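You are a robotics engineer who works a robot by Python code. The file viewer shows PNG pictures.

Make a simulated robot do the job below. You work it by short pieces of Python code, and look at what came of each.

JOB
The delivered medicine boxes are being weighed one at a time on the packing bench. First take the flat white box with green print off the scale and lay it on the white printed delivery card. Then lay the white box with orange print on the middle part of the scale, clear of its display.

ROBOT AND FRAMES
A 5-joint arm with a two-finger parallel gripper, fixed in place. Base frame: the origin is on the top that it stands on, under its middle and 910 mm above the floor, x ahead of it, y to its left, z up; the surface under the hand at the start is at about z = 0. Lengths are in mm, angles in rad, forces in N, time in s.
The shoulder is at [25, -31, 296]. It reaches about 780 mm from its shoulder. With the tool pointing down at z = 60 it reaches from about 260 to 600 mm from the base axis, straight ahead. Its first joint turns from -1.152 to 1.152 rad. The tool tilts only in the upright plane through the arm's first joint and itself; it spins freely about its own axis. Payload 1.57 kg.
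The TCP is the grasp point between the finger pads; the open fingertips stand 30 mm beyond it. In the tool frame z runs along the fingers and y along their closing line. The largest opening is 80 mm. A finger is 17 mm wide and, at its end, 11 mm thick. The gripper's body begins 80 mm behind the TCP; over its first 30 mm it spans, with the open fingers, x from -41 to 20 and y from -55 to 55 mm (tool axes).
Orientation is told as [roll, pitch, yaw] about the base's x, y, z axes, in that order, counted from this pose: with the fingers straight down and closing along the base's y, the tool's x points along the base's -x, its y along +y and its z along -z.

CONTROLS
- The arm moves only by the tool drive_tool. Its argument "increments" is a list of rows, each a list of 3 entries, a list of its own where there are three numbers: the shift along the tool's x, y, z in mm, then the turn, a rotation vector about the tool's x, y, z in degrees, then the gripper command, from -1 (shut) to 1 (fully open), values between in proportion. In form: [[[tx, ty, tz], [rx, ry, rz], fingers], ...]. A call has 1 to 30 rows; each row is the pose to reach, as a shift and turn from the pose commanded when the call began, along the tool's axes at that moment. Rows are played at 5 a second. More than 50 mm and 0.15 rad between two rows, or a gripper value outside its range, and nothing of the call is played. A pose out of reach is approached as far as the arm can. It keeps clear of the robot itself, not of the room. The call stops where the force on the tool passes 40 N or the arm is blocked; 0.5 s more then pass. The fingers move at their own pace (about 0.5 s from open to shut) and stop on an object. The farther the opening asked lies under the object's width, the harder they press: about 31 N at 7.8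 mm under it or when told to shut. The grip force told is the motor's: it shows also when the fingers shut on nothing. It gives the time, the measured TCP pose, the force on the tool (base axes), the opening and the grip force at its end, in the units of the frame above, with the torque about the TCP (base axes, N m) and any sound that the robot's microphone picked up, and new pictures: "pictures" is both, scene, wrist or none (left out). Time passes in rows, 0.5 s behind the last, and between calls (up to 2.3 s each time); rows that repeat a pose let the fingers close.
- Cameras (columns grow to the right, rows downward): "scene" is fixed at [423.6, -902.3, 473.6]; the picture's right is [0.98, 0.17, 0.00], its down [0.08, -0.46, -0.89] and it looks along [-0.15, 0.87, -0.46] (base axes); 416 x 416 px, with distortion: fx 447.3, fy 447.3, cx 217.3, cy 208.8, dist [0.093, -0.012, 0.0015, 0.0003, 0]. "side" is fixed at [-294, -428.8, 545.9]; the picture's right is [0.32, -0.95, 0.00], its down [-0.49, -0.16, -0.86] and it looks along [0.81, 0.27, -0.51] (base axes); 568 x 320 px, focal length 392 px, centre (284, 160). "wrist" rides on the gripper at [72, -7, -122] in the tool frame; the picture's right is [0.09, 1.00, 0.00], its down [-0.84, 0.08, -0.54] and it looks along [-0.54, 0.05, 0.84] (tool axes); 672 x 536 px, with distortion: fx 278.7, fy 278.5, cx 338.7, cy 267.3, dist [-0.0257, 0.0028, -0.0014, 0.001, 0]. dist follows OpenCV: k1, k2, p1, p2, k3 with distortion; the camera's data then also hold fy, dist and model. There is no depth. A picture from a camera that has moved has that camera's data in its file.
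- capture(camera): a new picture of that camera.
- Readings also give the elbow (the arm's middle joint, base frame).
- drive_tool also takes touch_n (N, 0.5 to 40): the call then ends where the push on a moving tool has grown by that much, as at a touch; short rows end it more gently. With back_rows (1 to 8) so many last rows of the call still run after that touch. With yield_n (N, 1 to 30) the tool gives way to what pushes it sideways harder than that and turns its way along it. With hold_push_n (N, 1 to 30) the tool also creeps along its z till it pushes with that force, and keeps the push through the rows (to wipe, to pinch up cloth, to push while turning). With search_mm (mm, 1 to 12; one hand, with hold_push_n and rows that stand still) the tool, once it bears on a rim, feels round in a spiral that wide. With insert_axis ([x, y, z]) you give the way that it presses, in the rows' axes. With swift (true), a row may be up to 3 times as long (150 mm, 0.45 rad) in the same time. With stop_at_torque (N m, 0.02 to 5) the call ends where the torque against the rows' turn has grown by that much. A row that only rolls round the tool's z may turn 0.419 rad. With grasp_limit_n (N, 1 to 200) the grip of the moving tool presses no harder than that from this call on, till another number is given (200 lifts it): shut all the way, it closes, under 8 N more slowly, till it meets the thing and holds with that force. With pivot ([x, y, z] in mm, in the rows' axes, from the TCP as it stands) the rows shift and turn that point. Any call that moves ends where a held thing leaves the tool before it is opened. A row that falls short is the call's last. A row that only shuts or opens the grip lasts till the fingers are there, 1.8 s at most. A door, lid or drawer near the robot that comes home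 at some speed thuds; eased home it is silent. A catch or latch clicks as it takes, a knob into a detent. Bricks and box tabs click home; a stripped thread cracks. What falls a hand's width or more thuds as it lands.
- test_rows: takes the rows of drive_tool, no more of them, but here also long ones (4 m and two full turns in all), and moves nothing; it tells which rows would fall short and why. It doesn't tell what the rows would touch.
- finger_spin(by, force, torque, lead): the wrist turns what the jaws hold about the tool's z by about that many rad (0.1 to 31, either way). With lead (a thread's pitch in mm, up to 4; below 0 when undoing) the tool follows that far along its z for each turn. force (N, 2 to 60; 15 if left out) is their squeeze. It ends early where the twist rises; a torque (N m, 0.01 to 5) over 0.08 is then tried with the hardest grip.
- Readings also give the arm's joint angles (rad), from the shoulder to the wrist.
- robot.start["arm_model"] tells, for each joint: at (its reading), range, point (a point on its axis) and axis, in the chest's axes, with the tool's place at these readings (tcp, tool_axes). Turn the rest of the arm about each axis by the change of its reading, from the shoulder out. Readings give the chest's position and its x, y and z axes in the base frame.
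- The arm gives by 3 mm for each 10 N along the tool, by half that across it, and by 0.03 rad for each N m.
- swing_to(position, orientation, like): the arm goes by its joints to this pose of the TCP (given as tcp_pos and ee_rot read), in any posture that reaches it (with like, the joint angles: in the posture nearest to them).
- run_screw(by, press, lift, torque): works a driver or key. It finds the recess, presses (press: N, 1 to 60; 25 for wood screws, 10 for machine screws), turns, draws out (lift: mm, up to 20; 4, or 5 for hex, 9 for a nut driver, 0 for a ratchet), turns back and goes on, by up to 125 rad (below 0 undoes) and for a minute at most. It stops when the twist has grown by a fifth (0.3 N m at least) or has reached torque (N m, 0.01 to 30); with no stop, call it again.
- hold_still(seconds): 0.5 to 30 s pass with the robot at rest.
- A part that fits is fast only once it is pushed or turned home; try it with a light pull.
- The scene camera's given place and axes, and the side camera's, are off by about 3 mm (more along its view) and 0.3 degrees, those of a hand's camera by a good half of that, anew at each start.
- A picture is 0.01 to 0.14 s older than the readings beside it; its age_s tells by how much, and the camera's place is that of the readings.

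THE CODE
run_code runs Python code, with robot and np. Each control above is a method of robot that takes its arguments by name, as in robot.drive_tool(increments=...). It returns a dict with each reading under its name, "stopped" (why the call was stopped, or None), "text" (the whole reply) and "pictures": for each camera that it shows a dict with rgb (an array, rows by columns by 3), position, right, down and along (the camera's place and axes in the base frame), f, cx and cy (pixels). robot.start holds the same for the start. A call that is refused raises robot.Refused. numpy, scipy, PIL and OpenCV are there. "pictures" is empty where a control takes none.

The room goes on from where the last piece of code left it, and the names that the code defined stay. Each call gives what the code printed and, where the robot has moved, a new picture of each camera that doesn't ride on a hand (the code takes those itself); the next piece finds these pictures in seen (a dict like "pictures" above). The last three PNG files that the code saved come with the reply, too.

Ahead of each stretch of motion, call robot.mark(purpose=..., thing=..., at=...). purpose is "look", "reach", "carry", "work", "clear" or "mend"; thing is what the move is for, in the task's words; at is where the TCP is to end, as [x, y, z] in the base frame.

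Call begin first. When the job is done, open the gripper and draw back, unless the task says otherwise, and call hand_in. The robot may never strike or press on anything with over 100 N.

Request:
begin()

```text
The code runs in /workdir/runs/start0.
t: 0.0
tcp_pos: [252.3, -312.5, 256.6]
ee_rot: [0.001, 0.001, 0.0]
force: [-0.7, 0.2, -0.3]
torque: [-0.01, -0.05, 0.0]
width: 80.1
grasp_force: 0.0
joint angles: [0.894, 0.169, 0.0, 1.724, 0.0, 1.248, -0.894]
elbow: [68.5, -83.7, 546.5]
chest position: [0.7, -0.6, 296.2]
chest axes: [[1.0, 0.0002, 0.0], [-0.0002, 1.0, 0.0], [0.0, 0.0, 1.0]]
at 0 s; pictures: scene, side
```

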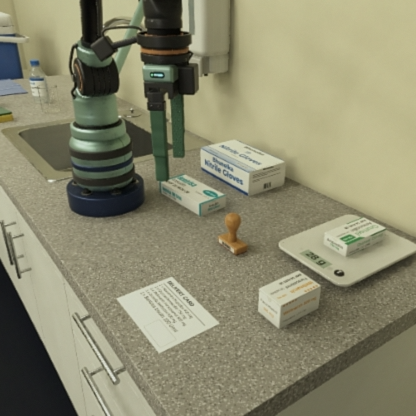

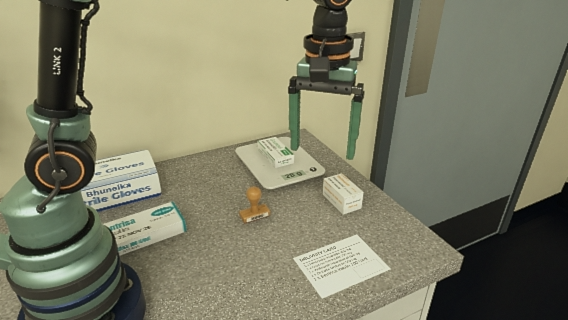

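```python
import cv2, json
from PIL import Image
print({k:v for k,v in robot.start.items() if k not in('pictures',)})
P={}
for c in ['scene','side','wrist']:
    r=robot.capture(camera=c)
    p=r['pictures'][c]; P[c]=p
    print(c,{k:v for k,v in p.items() if k!='rgb'})
    im=Image.fromarray(p['rgb']); s=3 if c!='wrist' else 2
    im.resize((im.width*s,im.height*s),Image.BICUBIC).save(c+'0.png')
```

```text
{'stopped': None, 'text': 't: 0.0\ntcp_pos: [252.3, -312.5, 256.6]\nee_rot: [0.001, 0.001, 0.0]\nforce: [-0.7, 0.2, -0.3]\ntorque: [-0.01, -0.05, 0.0]\nwidth: 80.1\ngrasp_force: 0.0\njoint angles: [0.894, 0.169, 0.0, 1.724, 0.0, 1.248, -0.894]\nelbow: [68.5, -83.7, 546.5]\nchest position: [0.7, -0.6, 296.2]\nchest axes: [[1.0, 0.0002, 0.0], [-0.0002, 1.0, 0.0], [0.0, 0.0, 1.0]]', 't': 0.0, 'tcp_pos': [252.3, -312.5, 256.6], 'ee_rot': [0.001, 0.001, 0.0], 'force': [-0.7, 0.2, -0.3], 'torque': [-0.01, -0.05, 0.0], 'width': 80.1, 'grasp_force': 0.0, 'joint angles': [0.894, 0.169, 0.0, 1.724, 0.0, 1.248, -0.894], 'elbow': [68.5, -83.7, 546.5], 'chest position': [0.7, -0.6, 296.2], 'chest axes': [[1.0, 0.0002, 0.0], [-0.0002, 1.0, 0.0], [0.0, 0.0, 1.0]], 'arm_model': {'at': [0.89291, 0.16947, 0.0, 1.72421, 0.0, 1.24774, -0.89308], 'range': [[-1.11701, 1.11701], [-1.46608, 2.05949], [0.0, 0.0], [0.03491, 2.56563], [0.0, 0.0], [-1.8675, 2.16421], [-3.00197, 3.00197]], 'point': [[0.0, 0.0, -106.0], [25.1, -31.2, 0.0], [33.3, -41.3, 76.2], [67.1, -83.3, 249.9], [129.4, -160.7, 241.8], [251.7, -312.6, 176.5], [251.7, -312.6, 116.5]], 'axis': [[0.0, 0.0, -1.0], [0.7789, 0.6272, 0.0], [0.0, 0.0, 0.0], [0.7789, 0.6272, 0.0], [0.0, 0.0, 0.0], [0.7789, 0.6272, 0.0], [0.0001, -0.0001, -1.0]], 'slides': [False, False, False, False, False, False, False], 'tcp': [251.7, -312.6, -38.5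], 'tool_axes': [[-1.0, -0.0002, -0.0001], [-0.0002, 1.0, -0.0001], [0.0001, -0.0001, -1.0]]}}
scene {'position': array([ 423.6, -902.3,  473.6]), 'right': array([0.9847, 0.1742, 0.    ]), 'down': array([ 0.0808, -0.4566, -0.886 ]), 'along': array([-0.1543,  0.8725, -0.4637]), 'f': 447.3, 'cx': 217.3, 'cy': 208.8, 'fy': 447.3, 'dist': array([ 0.093 , -0.012 ,  0.0015,  0.0003,  0.    ]), 'model': 'radial', 'age_s': 0.026}
side {'position': array([-294. , -428.8,  545.9]), 'right': array([ 0.3164, -0.9486,  0.    ]), 'down': array([-0.4878, -0.1627, -0.8576]), 'along': array([ 0.8136,  0.2714, -0.5143]), 'f': 391.5, 'cx': 284.0, 'cy': 160.0, 'age_s': 0.017}
wrist {'position': array([ 180.9, -319.7,  379.7]), 'right': array([-0.0919,  0.9958, -0.001 ]), 'down': array([0.8368, 0.0778, 0.542 ]), 'along': array([ 0.5398,  0.049 , -0.8404]), 'f': 278.7, 'cx': 338.7, 'cy': 267.3, 'fy': 278.5, 'dist': array([-0.0257,  0.0028, -0.0014,  0.001 ,  0.    ]), 'model': 'radial', 'age_s': 0.04}
at 0 s; pictures: scene0.png, side0.png, wrist0.png
```

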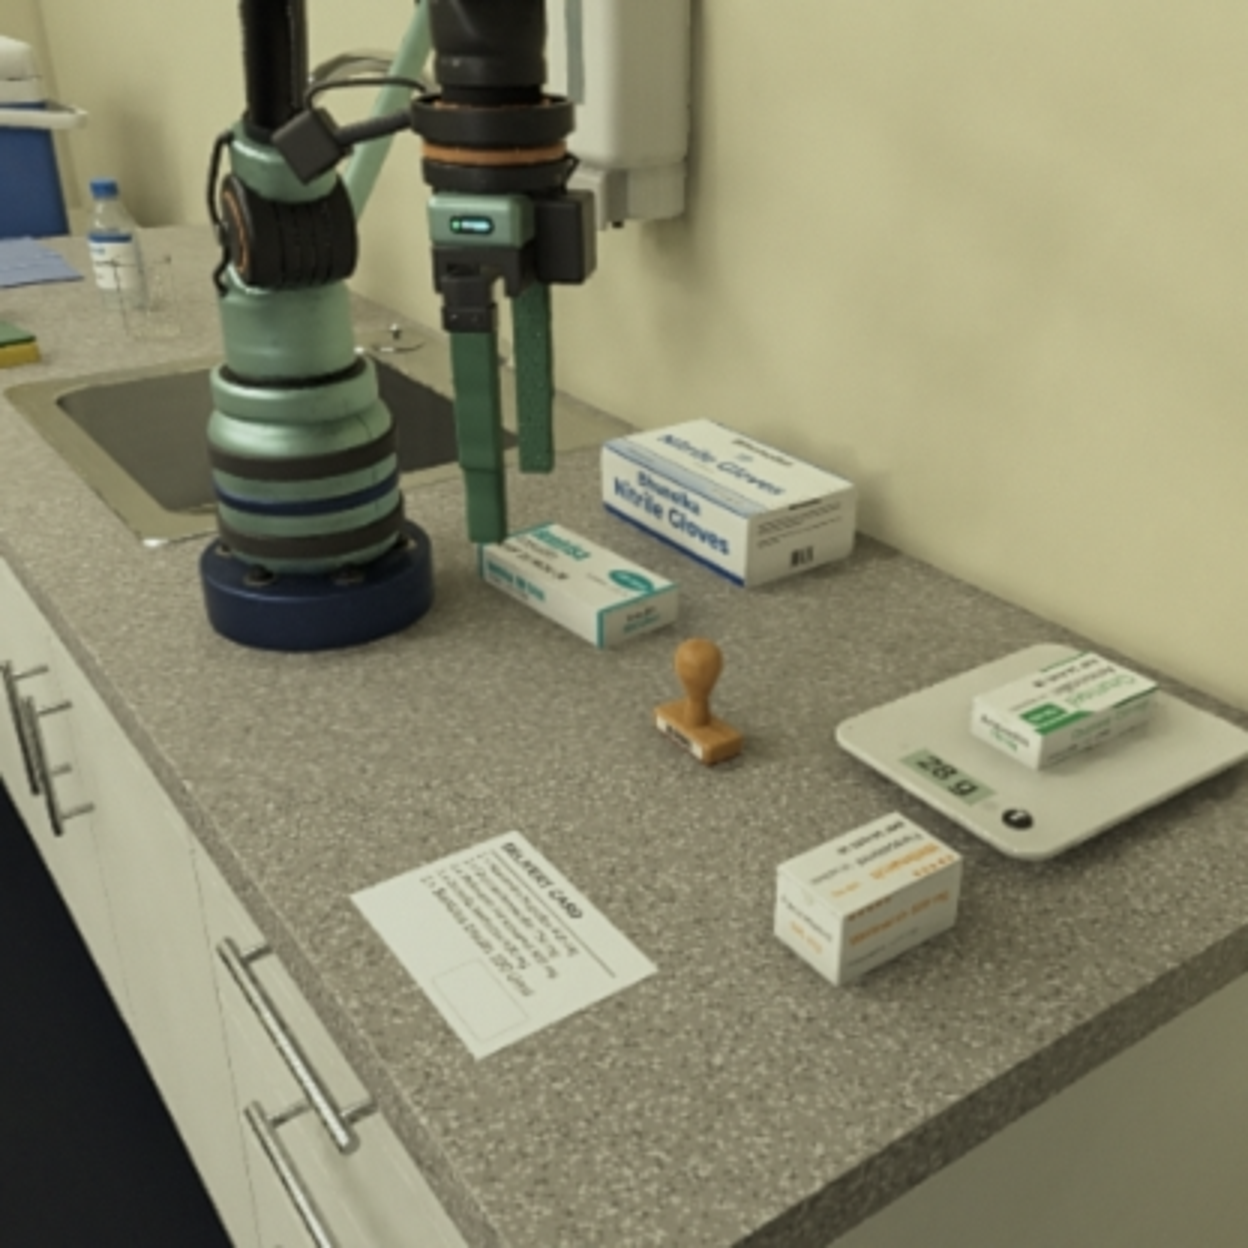

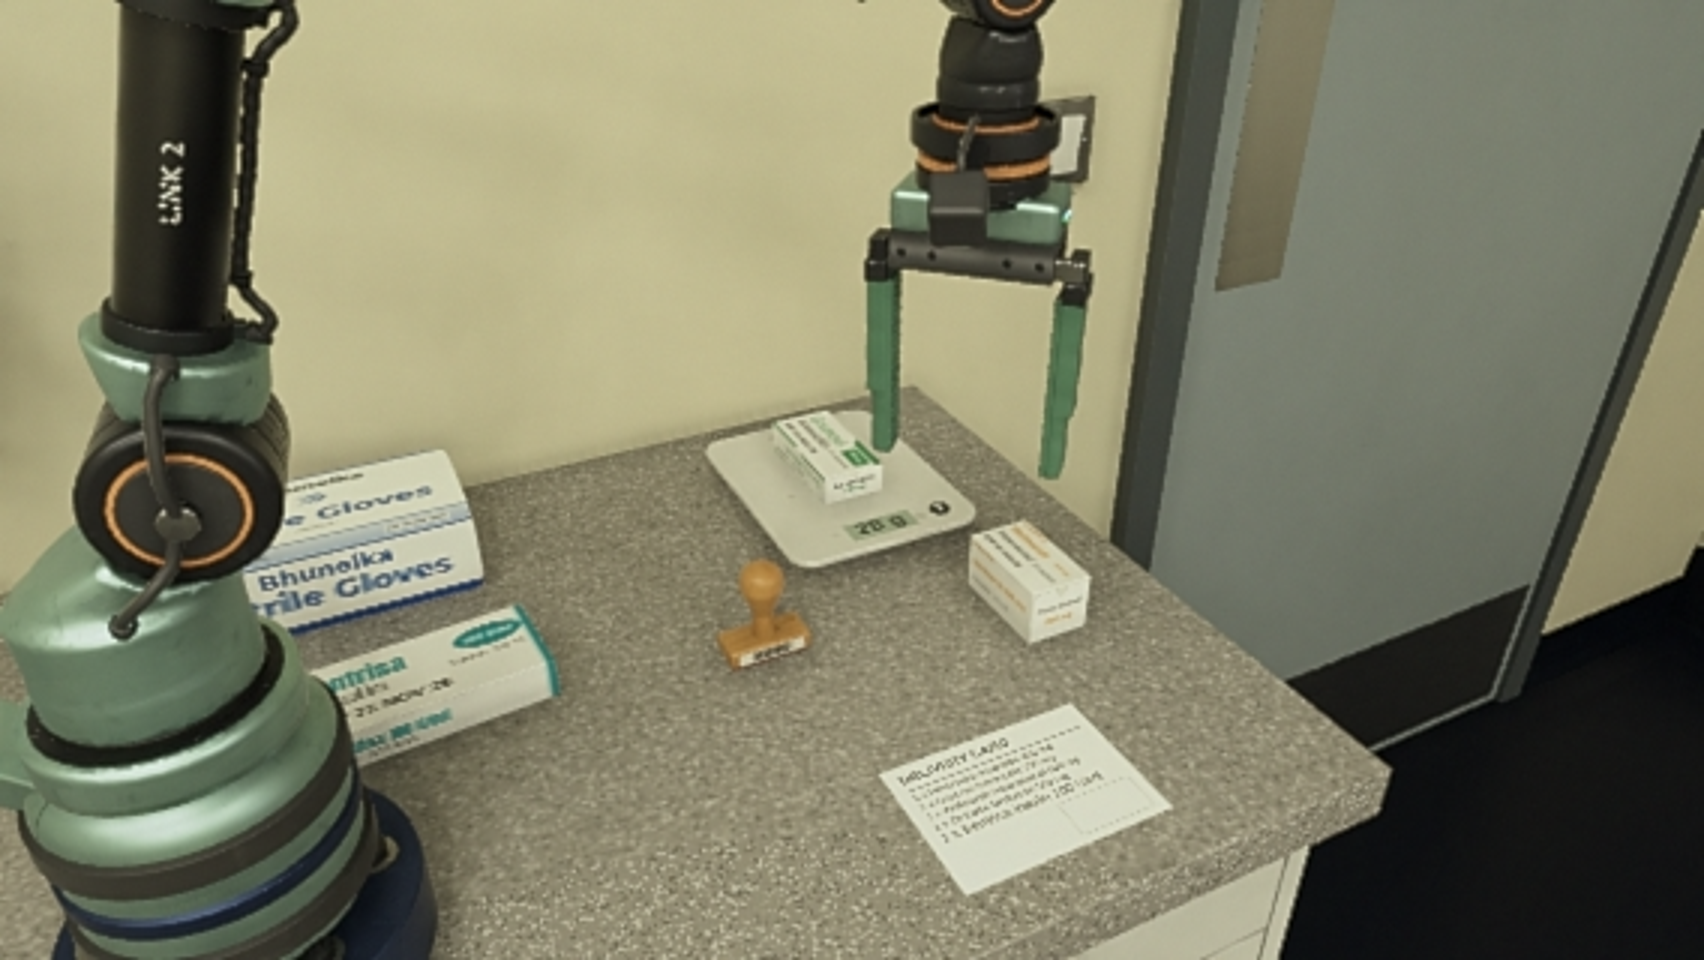

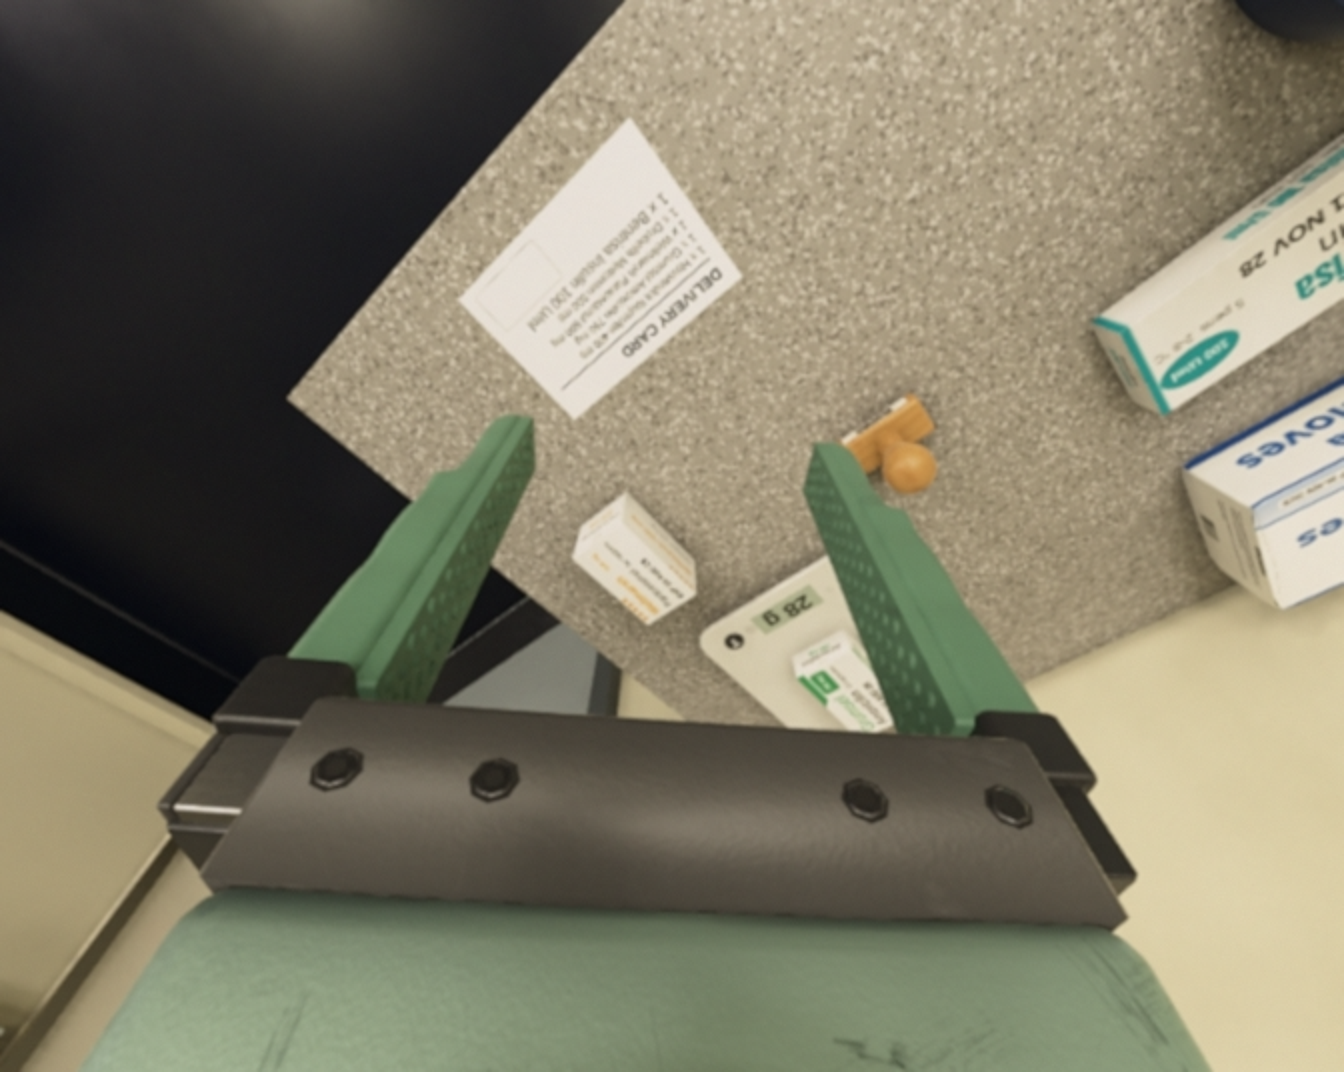

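```python
from PIL import ImageDraw
def avg(c,n=6):
    ims=[]
    for i in range(n):
        p=robot.capture(camera=c)['pictures'][c]; ims.append(p['rgb'].astype(float))
    p=dict(p); p['rgb']=np.clip(np.mean(ims,0),0,255).astype(np.uint8); return p
for c in P: P[c]=avg(c)
def K(p):
    return np.array([[p['f'],0,p['cx']],[0,p.get('fy',p['f']),p['cy']],[0,0,1.]]), np.array(p.get('dist',np.zeros(5)),float)
def Rm(p): return np.array([p['right'],p['down'],p['along']],float)
def ray(p,uv):
    k,d=K(p); n=cv2.undistortPoints(np.array([[uv]],float),k,d)[0,0]
    v=Rm(p).T@np.array([n[0],n[1],1]); return np.array(p['position'],float),v/np.linalg.norm(v)
def onz(p,uv,z=0):
    o,v=ray(p,uv); return o+v*(z-o[2])/v[2]
def proj(p,X):
    X=np.atleast_2d(np.array(X,float)); k,d=K(p)
    Xc=(X-p['position'])@Rm(p).T
    return cv2.projectPoints(Xc,np.zeros(3),np.zeros(3),k,d)[0][:,0]
def tri(obs):
    A=np.zeros((3,3));b=np.zeros(3)
    for p,uv in obs:
        o,v=ray(p,uv);M=np.eye(3)-np.outer(v,v);A+=M;b+=M@o
    X=np.linalg.solve(A,b)
    return X,[np.round(proj(p,X)[0]-uv,1) for p,uv in obs]
def crop(p,box,s,name,polys=(),grid=10):
    x0,y0,x1,y1=box
    im=Image.fromarray(p['rgb']).crop(box).resize(((x1-x0)*s,(y1-y0)*s),Image.BICUBIC)
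    d=ImageDraw.Draw(im)
    for x in range((x0//grid+1)*grid,x1,grid):
        X=(x-x0+.5)*s; d.line([X,0,X,8],fill='red'); d.text((X-8,9),str(x),fill='red')
        for y in range((y0//grid+1)*grid,y1,grid):
            Y=(y-y0+.5)*s; d.ellipse([X-1,Y-1,X+1,Y+1],fill='red')
    for y in range((y0//grid+1)*grid,y1,grid):
        Y=(y-y0+.5)*s; d.line([0,Y,8,Y],fill='red'); d.text((9,Y-5),str(y),fill='red')
    for pl in polys:
        uv=proj(p,pl); pts=[((u-x0+.5)*s,(v-y0+.5)*s) for u,v in uv]
        d.line(pts,fill='blue',width=1)
    im.save(name)
crop(P['scene'],(250,200,416,340),8,'a.png')
crop(P['side'],(225,120,375,225),9,'b.png')
crop(P['wrist'],(275,230,465,380),7,'c.png')
```

```text
at 0 s; pictures: a.png, b.png, c.png
```

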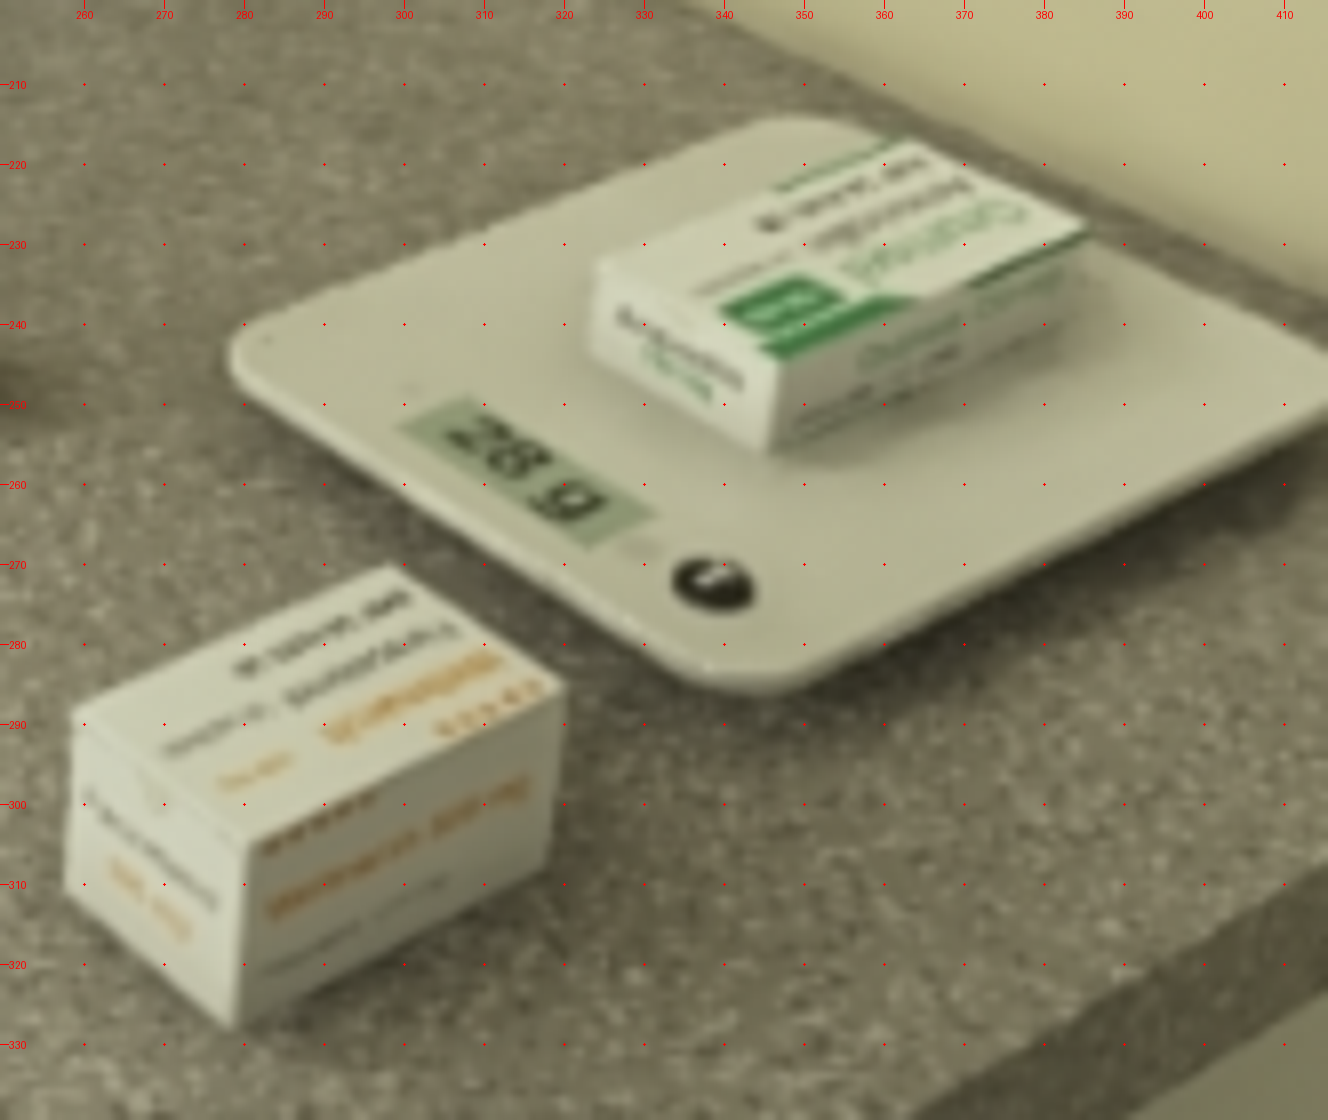

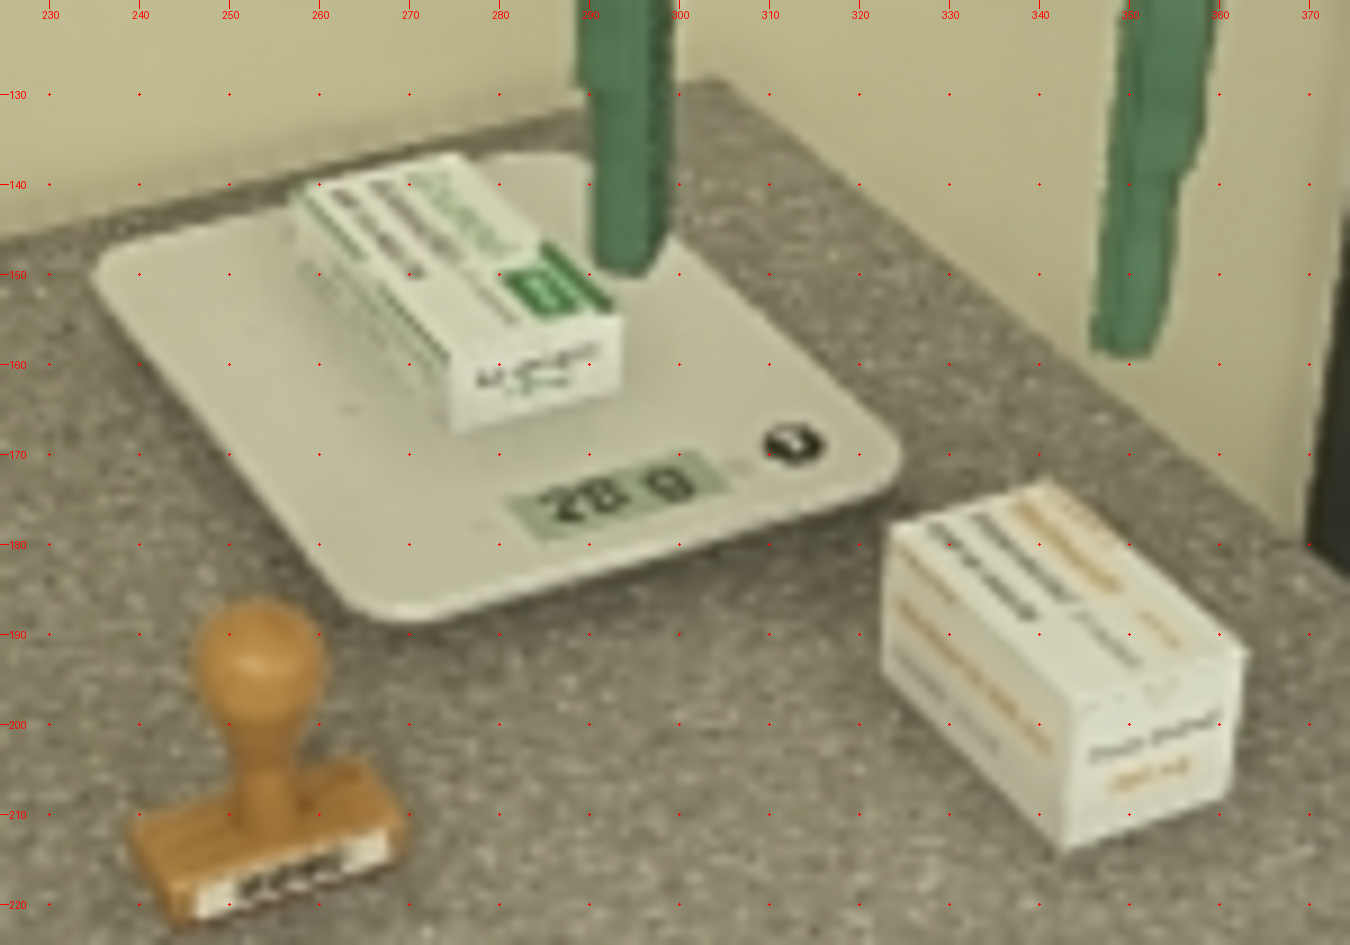

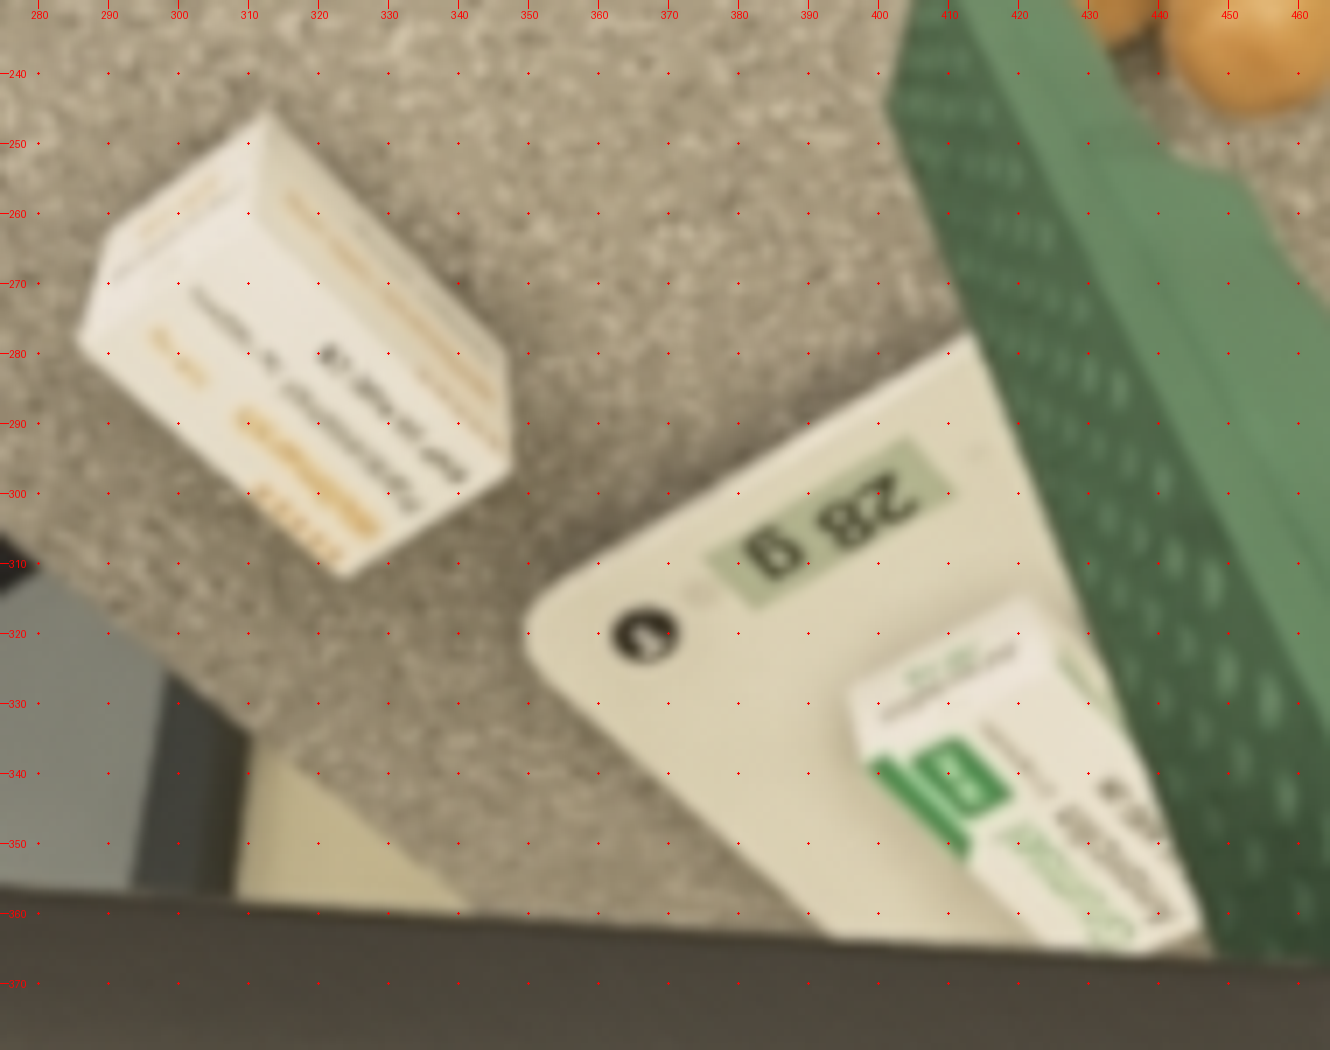

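```python
def A(x,y): return (P['scene'],np.array([250+x/8-.5,200+y/8-.5]))
def B(x,y): return (P['side'],np.array([225+x/9-.5,120+y/9-.5]))
def C(x,y): return (P['wrist'],np.array([275+x/7-.5,230+y/7-.5]))
def A3(x,y): return (P['scene'],np.array([x/3-.5,y/3-.5]))
def B3(x,y): return (P['side'],np.array([x/3-.5,y/3-.5]))
def C2(x,y): return (P['wrist'],np.array([x/2-.5,y/2-.5]))
obs={
'g_top_nl':[A(597,264),B(450,358),C(1045,662)],
'g_top_nr':[A(781,362),B(622,312),C(864,768)],
'g_top_fr':[A(1092,229),B(458,151)],
'g_top_fl':[A(903,135),B(295,187)],
'g_bot_nl':[A(589,350),B(453,434),C(1023,595)],
'g_bot_nr':[A(767,455),B(620,388),C(845,692)],
'o_top_nl':[A(72,712),B(1072,703),C(250,215)],
'o_top_nr':[A(246,846),B(1248,651),C(76,342)],
'o_top_fr':[A(567,686),B(1047,480),C(342,580)],
'o_top_fl':[A(390,564),B(887,526),C(514,466)],
'o_bot_nl':[A(64,886),B(1064,855),C(267,110)],
'o_bot_nr':[A(233,1032),B(1230,795),C(108,236)],
'o_bot_fl':[B(882,668),C(504,350)],
'btn':[A(713,584),B(794,443),C(645,635)],
'd_nl':[A(394,426),B(540,543),C(908,436)],
'd_nr':[A(588,549),B(734,490),C(702,555)],
'd_fr':[A(658,514),B(692,449),C(755,611)],
'd_fl':[A(466,396),B(501,497),C(958,492)],
'c_fl':[A3(515,830),B3(879,775),C2(743,276)],
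'c_fr':[A3(658,970),B3(1070,704),C2(575,419)],
'c_nr':[A3(478,1059),B3(1172,806),C2(458,299)],
'c_nl':[A3(351,897),B3(968,894),C2(630,118)],
'knob':[A3(699,662),B3(762,581),C2(909,467)],
}
X={}
for k,o in obs.items():
    X[k],e=tri(o); print(k,X[k].round(1),e)
for n,ks in dict(g=['g_top_nl','g_top_nr','g_top_fr','g_top_fl'],o=['o_top_nl','o_top_nr','o_top_fr','o_top_fl'],c=['c_nl','c_nr','c_fr','c_fl'],d=['d_nl','d_nr','d_fr','d_fl']).items():
    Q=np.array([X[k] for k in ks]); print(n,Q.mean(0).round(1))
    for i in range(4):
        d=Q[(i+1)%4]-Q[i]; print('  ',np.linalg.norm(d).round(1),np.degrees(np.arctan2(d[1],d[0])).round(1))
```

```text
g_top_nl [ 496.1 -144.7   41.6] [array([ 0.8, -1.1]), array([1.7, 1. ]), array([ 2.3, -0.4])]
g_top_nr [ 534.8 -181.7   42.2] [array([ 0.9, -1.3]), array([1.3, 0.9]), array([ 1.5, -0.5])]
g_top_fr [ 612.4 -102.3   40.8] [array([ 0.9, -1.8]), array([0.4, 1.3])]
g_top_fl [573.2 -64.   41.8] [array([ 0.8, -1.6]), array([0.3, 1.3])]
g_bot_nl [ 496.7 -144.4   17.2] [array([ 0.7, -0.9]), array([1.4, 0.7]), array([ 1.9, -0.5])]
g_bot_nr [ 534.7 -181.8   16.9] [array([ 0.7, -1.1]), array([1.4, 1. ]), array([ 1.7, -0.2])]
o_top_nl [ 389.4 -339.    43.1] [array([ 0.4, -1.4]), array([1.5, 1.2]), array([1.6, 0.4])]
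o_top_nr [ 424.  -374.7   43.9] [array([ 0. , -0.9]), array([1.2, 0.8]), array([1.3, 0.5])]
o_top_fr [ 483.7 -314.2   44. ] [array([ 0.6, -1.4]), array([1.5, 0.9]), array([ 1.6, -0.2])]
o_top_fl [ 449.1 -278.9   43.3] [array([ 0.3, -1.2]), array([1.2, 1.2]), array([1.3, 0.5])]
o_bot_nl [ 389.  -339.5   -0.8] [array([-0. , -0.6]), array([1. , 0.6]), array([1.2, 0.4])]
o_bot_nr [ 4.245e+02 -3.746e+02 -1.000e-01] [array([ 0.3, -0.9]), array([1.1, 0.7]), array([1.1, 0.1])]
o_bot_fl [ 441.6 -280.8    7.5] [array([ 1., -0.]), array([ 1.4, -0.3])]
btn [ 519.  -237.1   18.3] [array([ 0.6, -1.3]), array([1.2, 1.1]), array([1.3, 0.1])]
d_nl [ 451.5 -184.6   16.6] [array([ 0.7, -1.1]), array([1.2, 1.1]), array([ 1.4, -0.1])]
d_nr [ 493.3 -226.7   16.5] [array([ 0.5, -1.1]), array([1.2, 1.1]), array([1.3, 0.2])]
d_fr [ 509.2 -210.4   17. ] [array([ 0.7, -1.2]), array([1.3, 1. ]), array([ 1.5, -0.1])]
d_fl [ 467.8 -168.3   16.8] [array([ 0.7, -1.3]), array([1.4, 1.4]), array([1.6, 0.3])]
c_fl [ 229.4 -273.5   -1.9] [array([ 0.3, -0.8]), array([1., 1.]), array([1.1, 0.5])]
c_fr [ 3.335e+02 -3.786e+02 -3.000e-01] [array([ 0.1, -0.9]), array([1.2, 0.8]), array([1.3, 0.5])]
c_nr [ 259.8 -453.2    0.5] [array([-0.5, -0.8]), array([1. , 0.8]), array([1.4, 1.4])]
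c_nl [ 156.2 -348.7   -1.5] [array([-0.3, -0.8]), array([0.7, 1. ]), array([0.7, 1.9])]
knob [ 322.5 -157.6   58.5] [array([ 0.5, -1.1]), array([1. , 1.5]), array([1.3, 0.5])]
g [ 554.2 -123.2   41.6]
   53.6 -43.8
   111.1 45.7
   54.9 135.7
   111.6 -133.7
o [ 436.5 -326.7   43.6]
   49.7 -46.0
   85.1 45.3
   49.5 134.5
   84.7 -134.8
c [ 244.7 -363.5   -0.8]
   147.2 -45.2
   104.8 45.4
   147.9 134.7
   105.0 -134.2
d [ 480.4 -197.5   16.8]
   59.4 -45.2
   22.8 45.6
   59.1 134.5
   23.0 -135.1
at 0 s; pictures: none, as the robot has not moved
```

```python
from scipy.spatial.transform import Rotation as Ro
from scipy.optimize import least_squares
u=np.array([np.cos(np.radians(45)),np.sin(np.radians(45)),0]); w=np.array([u[1],-u[0],0])
def uw(X): return np.round([X@u,X@w],1)
for nm,pts in dict(left=[A(300,298),A(700,140),B(130,335),B(320,570)],right=[A(900,632),A(1250,432),B(720,280),B(870,410),C(600,730),C(800,905)],near=[A(300,408),A(620,630),B(500,590),B(820,495),C(620,555),C(900,390)],far=[A(1150,262),A(1300,338),B(170,230),B(260,205)]).items():
    print(nm,[uw(onz(p,uv,17)) for p,uv in pts])
print('wall',[uw(onz(p,uv,0)) for p,uv in [A(800,62),A(1300,322),B(50,238),B(550,113)]])
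for k in ['d_nl','d_fr','btn','g_top_nl','g_top_fr']: print(k,uw(X[k]))
R0=np.diag([-1.,1,-1])
def Rtool(rpy): return Ro.from_euler('xyz',rpy).as_matrix()@R0
cmd={'p':np.array(robot.start['tcp_pos'],float),'R':Rtool([0,0,0])}
def rows_from(poses):
    out=[]
    for p,yaw,g in poses:
        R=Rtool([0,0,np.radians(yaw)])
        out.append([list(map(float,cmd['R'].T@(np.array(p)-cmd['p']))),list(map(float,np.degrees(Ro.from_matrix(cmd['R'].T@R).as_rotvec()))),float(g)])
    return out
for z in [200,170,150,130,110,90,50]:
    print(z,robot.test_rows(increments=rows_from([([554,-123,z],45.7,1)]))['text'])
```

```text
left [array([205.9, 397.8]), array([347.6, 398. ]), array([346.7, 389.8]), array([208.4, 390.8])]
right [array([216.2, 568.8]), array([342.6, 563.1]), array([297.5, 562.1]), array([212.6, 563.8]), array([218.5, 566.3]), array([310.2, 565.3])]
near [array([172. , 434.3]), array([168.5, 535.6]), array([178.6, 429.5]), array([180.5, 528.4]), array([173.4, 525.8]), array([174.6, 445.7])]
far [array([389.4, 503.4]), array([387.8, 545.1]), array([401.7, 424.1]), array([404.4, 455.6])]
wall [array([431.8, 362.3]), array([421.5, 525.9]), array([443.3, 398.3]), array([450.6, 581.5])]
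d_nl [188.7 449.8]
d_fr [211.3 508.9]
btn [199.3 534.6]
g_top_nl [248.5 453.1]
g_top_fr [360.7 505.4]
200 every row is in reach
170 every row is in reach
150 every row is in reach
130 every row is in reach
110 every row is in reach
90 every row is in reach
50 every row is in reach
at 0 s; pictures: scene, side
```

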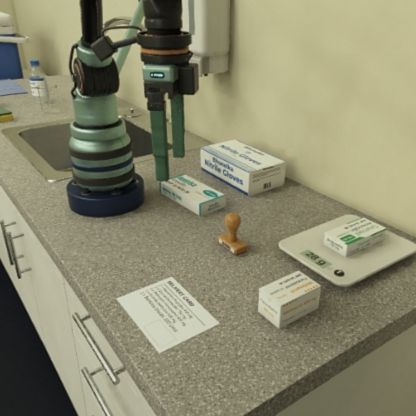

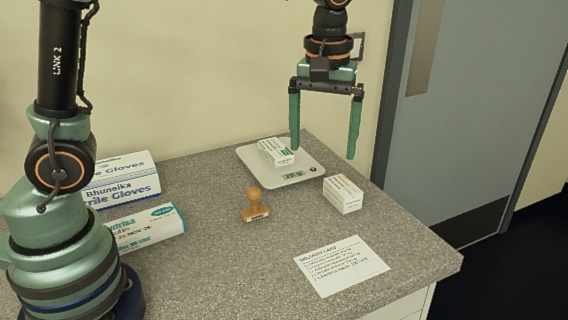

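```python
from math import comb
def bez(ctrl,n=400):
    c=np.array(ctrl,float); m=len(c)-1; t=np.linspace(0,1,n)[:,None]
    return sum(comb(m,i)*t**i*(1-t)**(m-i)*c[i] for i in range(m+1))
def timed(path,N):
    # path: n x 4 (x,y,z,yaw deg); ease in and out along its length
    d=np.diff(path,axis=0); ds=np.sqrt((d[:,:3]**2).sum(1)+(d[:,3]*4)**2); s=np.r_[0,np.cumsum(ds)]
    t=np.arange(1,N+1)/N; q=(1-np.cos(np.pi*t))/2*s[-1]
    return np.array([np.interp(q,s,path[:,i]) for i in range(4)]).T
cmd['yaw']=0.
def here(): return np.r_[cmd['p'],cmd['yaw']]
def go(pts,g,**kw):
    gs=g if hasattr(g,'__len__') else [g]*len(pts)
    rows=rows_from([(q[:3],q[3],gg) for q,gg in zip(pts,gs)])
    t=robot.test_rows(increments=rows)['text']
    assert 'every row is in reach' in t,t
    r=robot.drive_tool(increments=rows,**kw)
    if r['stopped']:
        cmd['p']=np.array(r['tcp_pos'],float); cmd['yaw']=np.degrees(r['ee_rot'][2])
    else:
        cmd['p']=np.array(pts[-1][:3],float); cmd['yaw']=float(pts[-1][3])
    cmd['R']=Rtool([0,0,np.radians(cmd['yaw'])])
    print(r['text']); return r
tgt=[554,-123,105,45.7]
pts=timed(bez([here(),[400,-220,230,22],[554,-123,190,45.7],tgt]),16)
print(np.linalg.norm(np.diff(pts[:,:3],axis=0),axis=1).round(), np.diff(pts[:,3]).round(1))
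robot.mark(purpose='reach',thing='flat white box with green print',at=[554,-123,52])
r=go(pts,1,pictures='wrist')
W1=avg('wrist',4)
def boxpoly(c,yaw,L,Wd,z0,z1):
    a=np.array([np.cos(np.radians(yaw)),np.sin(np.radians(yaw)),0]); b=np.array([-a[1],a[0],0])
    cs=[np.array([c[0],c[1],0])+sa*L/2*a+sb*Wd/2*b for sa,sb in [(-1,1),(-1,-1),(1,-1),(1,1),(-1,1)]]
    return [np.array(cs)+[0,0,z1],np.array(cs)+[0,0,z0]]
crop(W1,(200,110,480,390),4,'a.png',boxpoly([554.2,-123.2],45.7,111.3,54.2,17,41.6),grid=20)
```

```text
[11. 19. 25. 30. 35. 38. 39. 39. 38. 35. 31. 26. 20. 13.  4.] [1.4 2.3 3.1 3.8 4.3 4.7 4.9 4.8 4.6 4.1 3.3 2.3 1.1 0.3 0. ]
t: 3.7
tcp_pos: [553.4, -122.7, 105.5]
ee_rot: [0.001, 0.001, 0.794]
force: [0.4, 0.2, -0.2]
torque: [0.03, 0.03, 0.01]
width: 80.1
grasp_force: 0.0
joint angles: [0.22, 1.052, 0.0, 0.874, 0.0, 1.216, -1.012]
elbow: [269.6, -62.5, 401.9]
joints allow a turn about the tool's z of: [4.014, -1.92]
chest position: [0.7, -0.6, 296.2]
chest axes: [[1.0, 0.0, 0.0], [0.0, 1.0, 0.0], [0.0, 0.0, 1.0]]
at 4 s; pictures: scene, side, a.png
```

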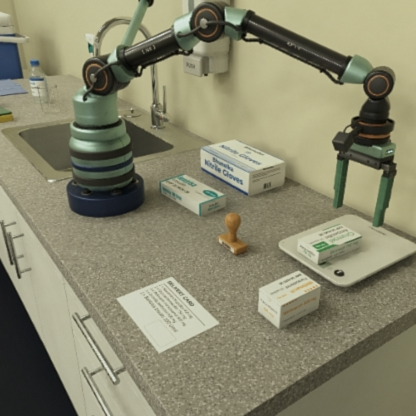

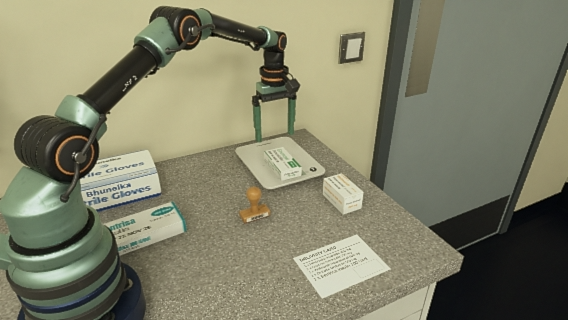

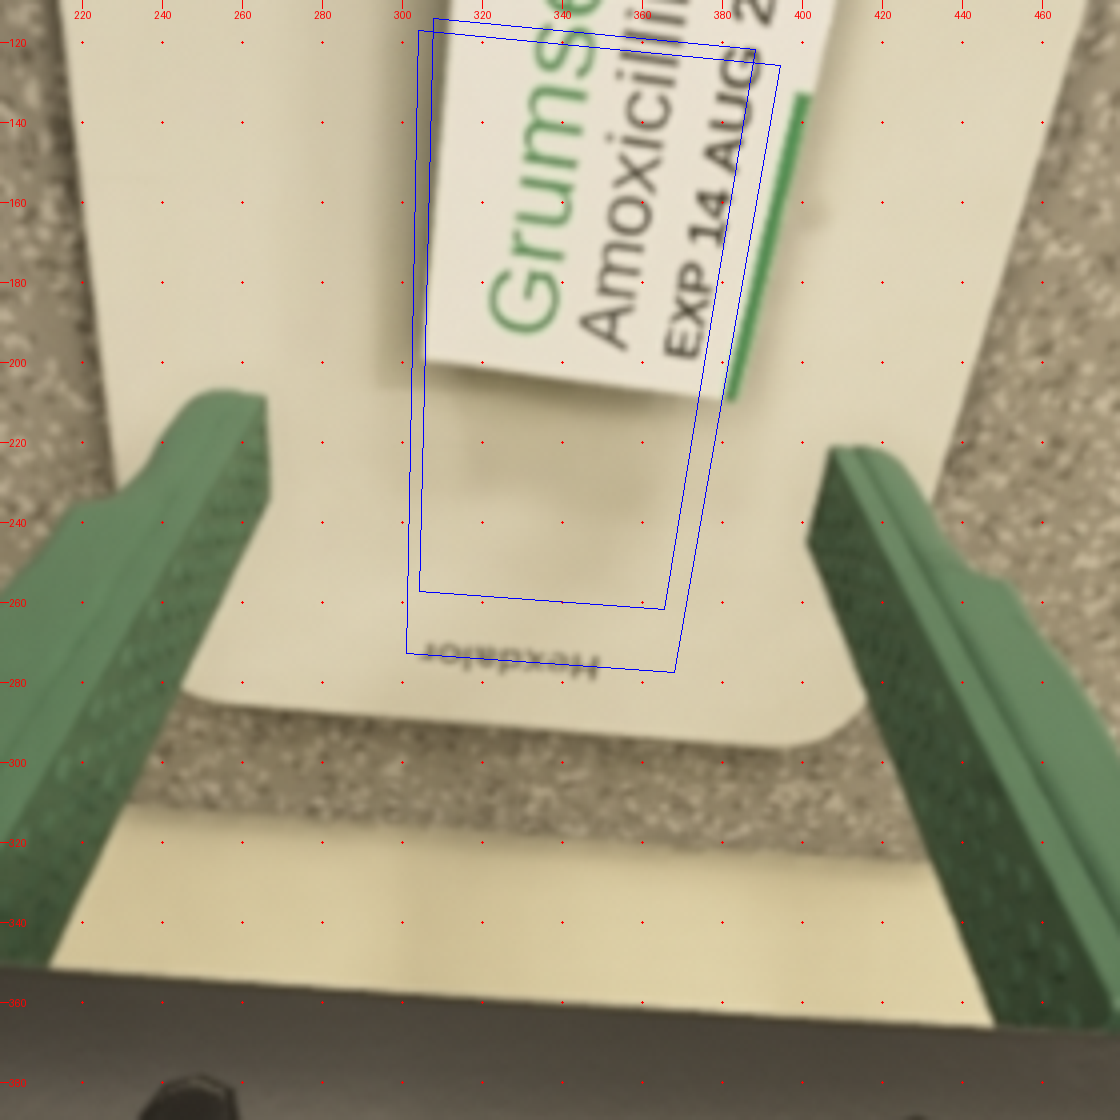

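```python
P0=dict(P)
P={c:avg(c,4) for c in ['scene','side','wrist']}
print('wrist change since last', np.abs(cv2.blur(P['wrist']['rgb'].astype(float)-W1['rgb'],(5,5))).max())
op=boxpoly([436.5,-326.7],45,85,49.6,0,43.6)
crop(P['scene'],(250,200,416,340),8,'a.png',op)
crop(P['side'],(225,120,375,225),9,'b.png',op)
crop(P['wrist'],(190,0,500,310),4,'c.png',grid=20)
```

```text
wrist change since last 3.24
at 4 s; pictures: a.png, b.png, c.png
```

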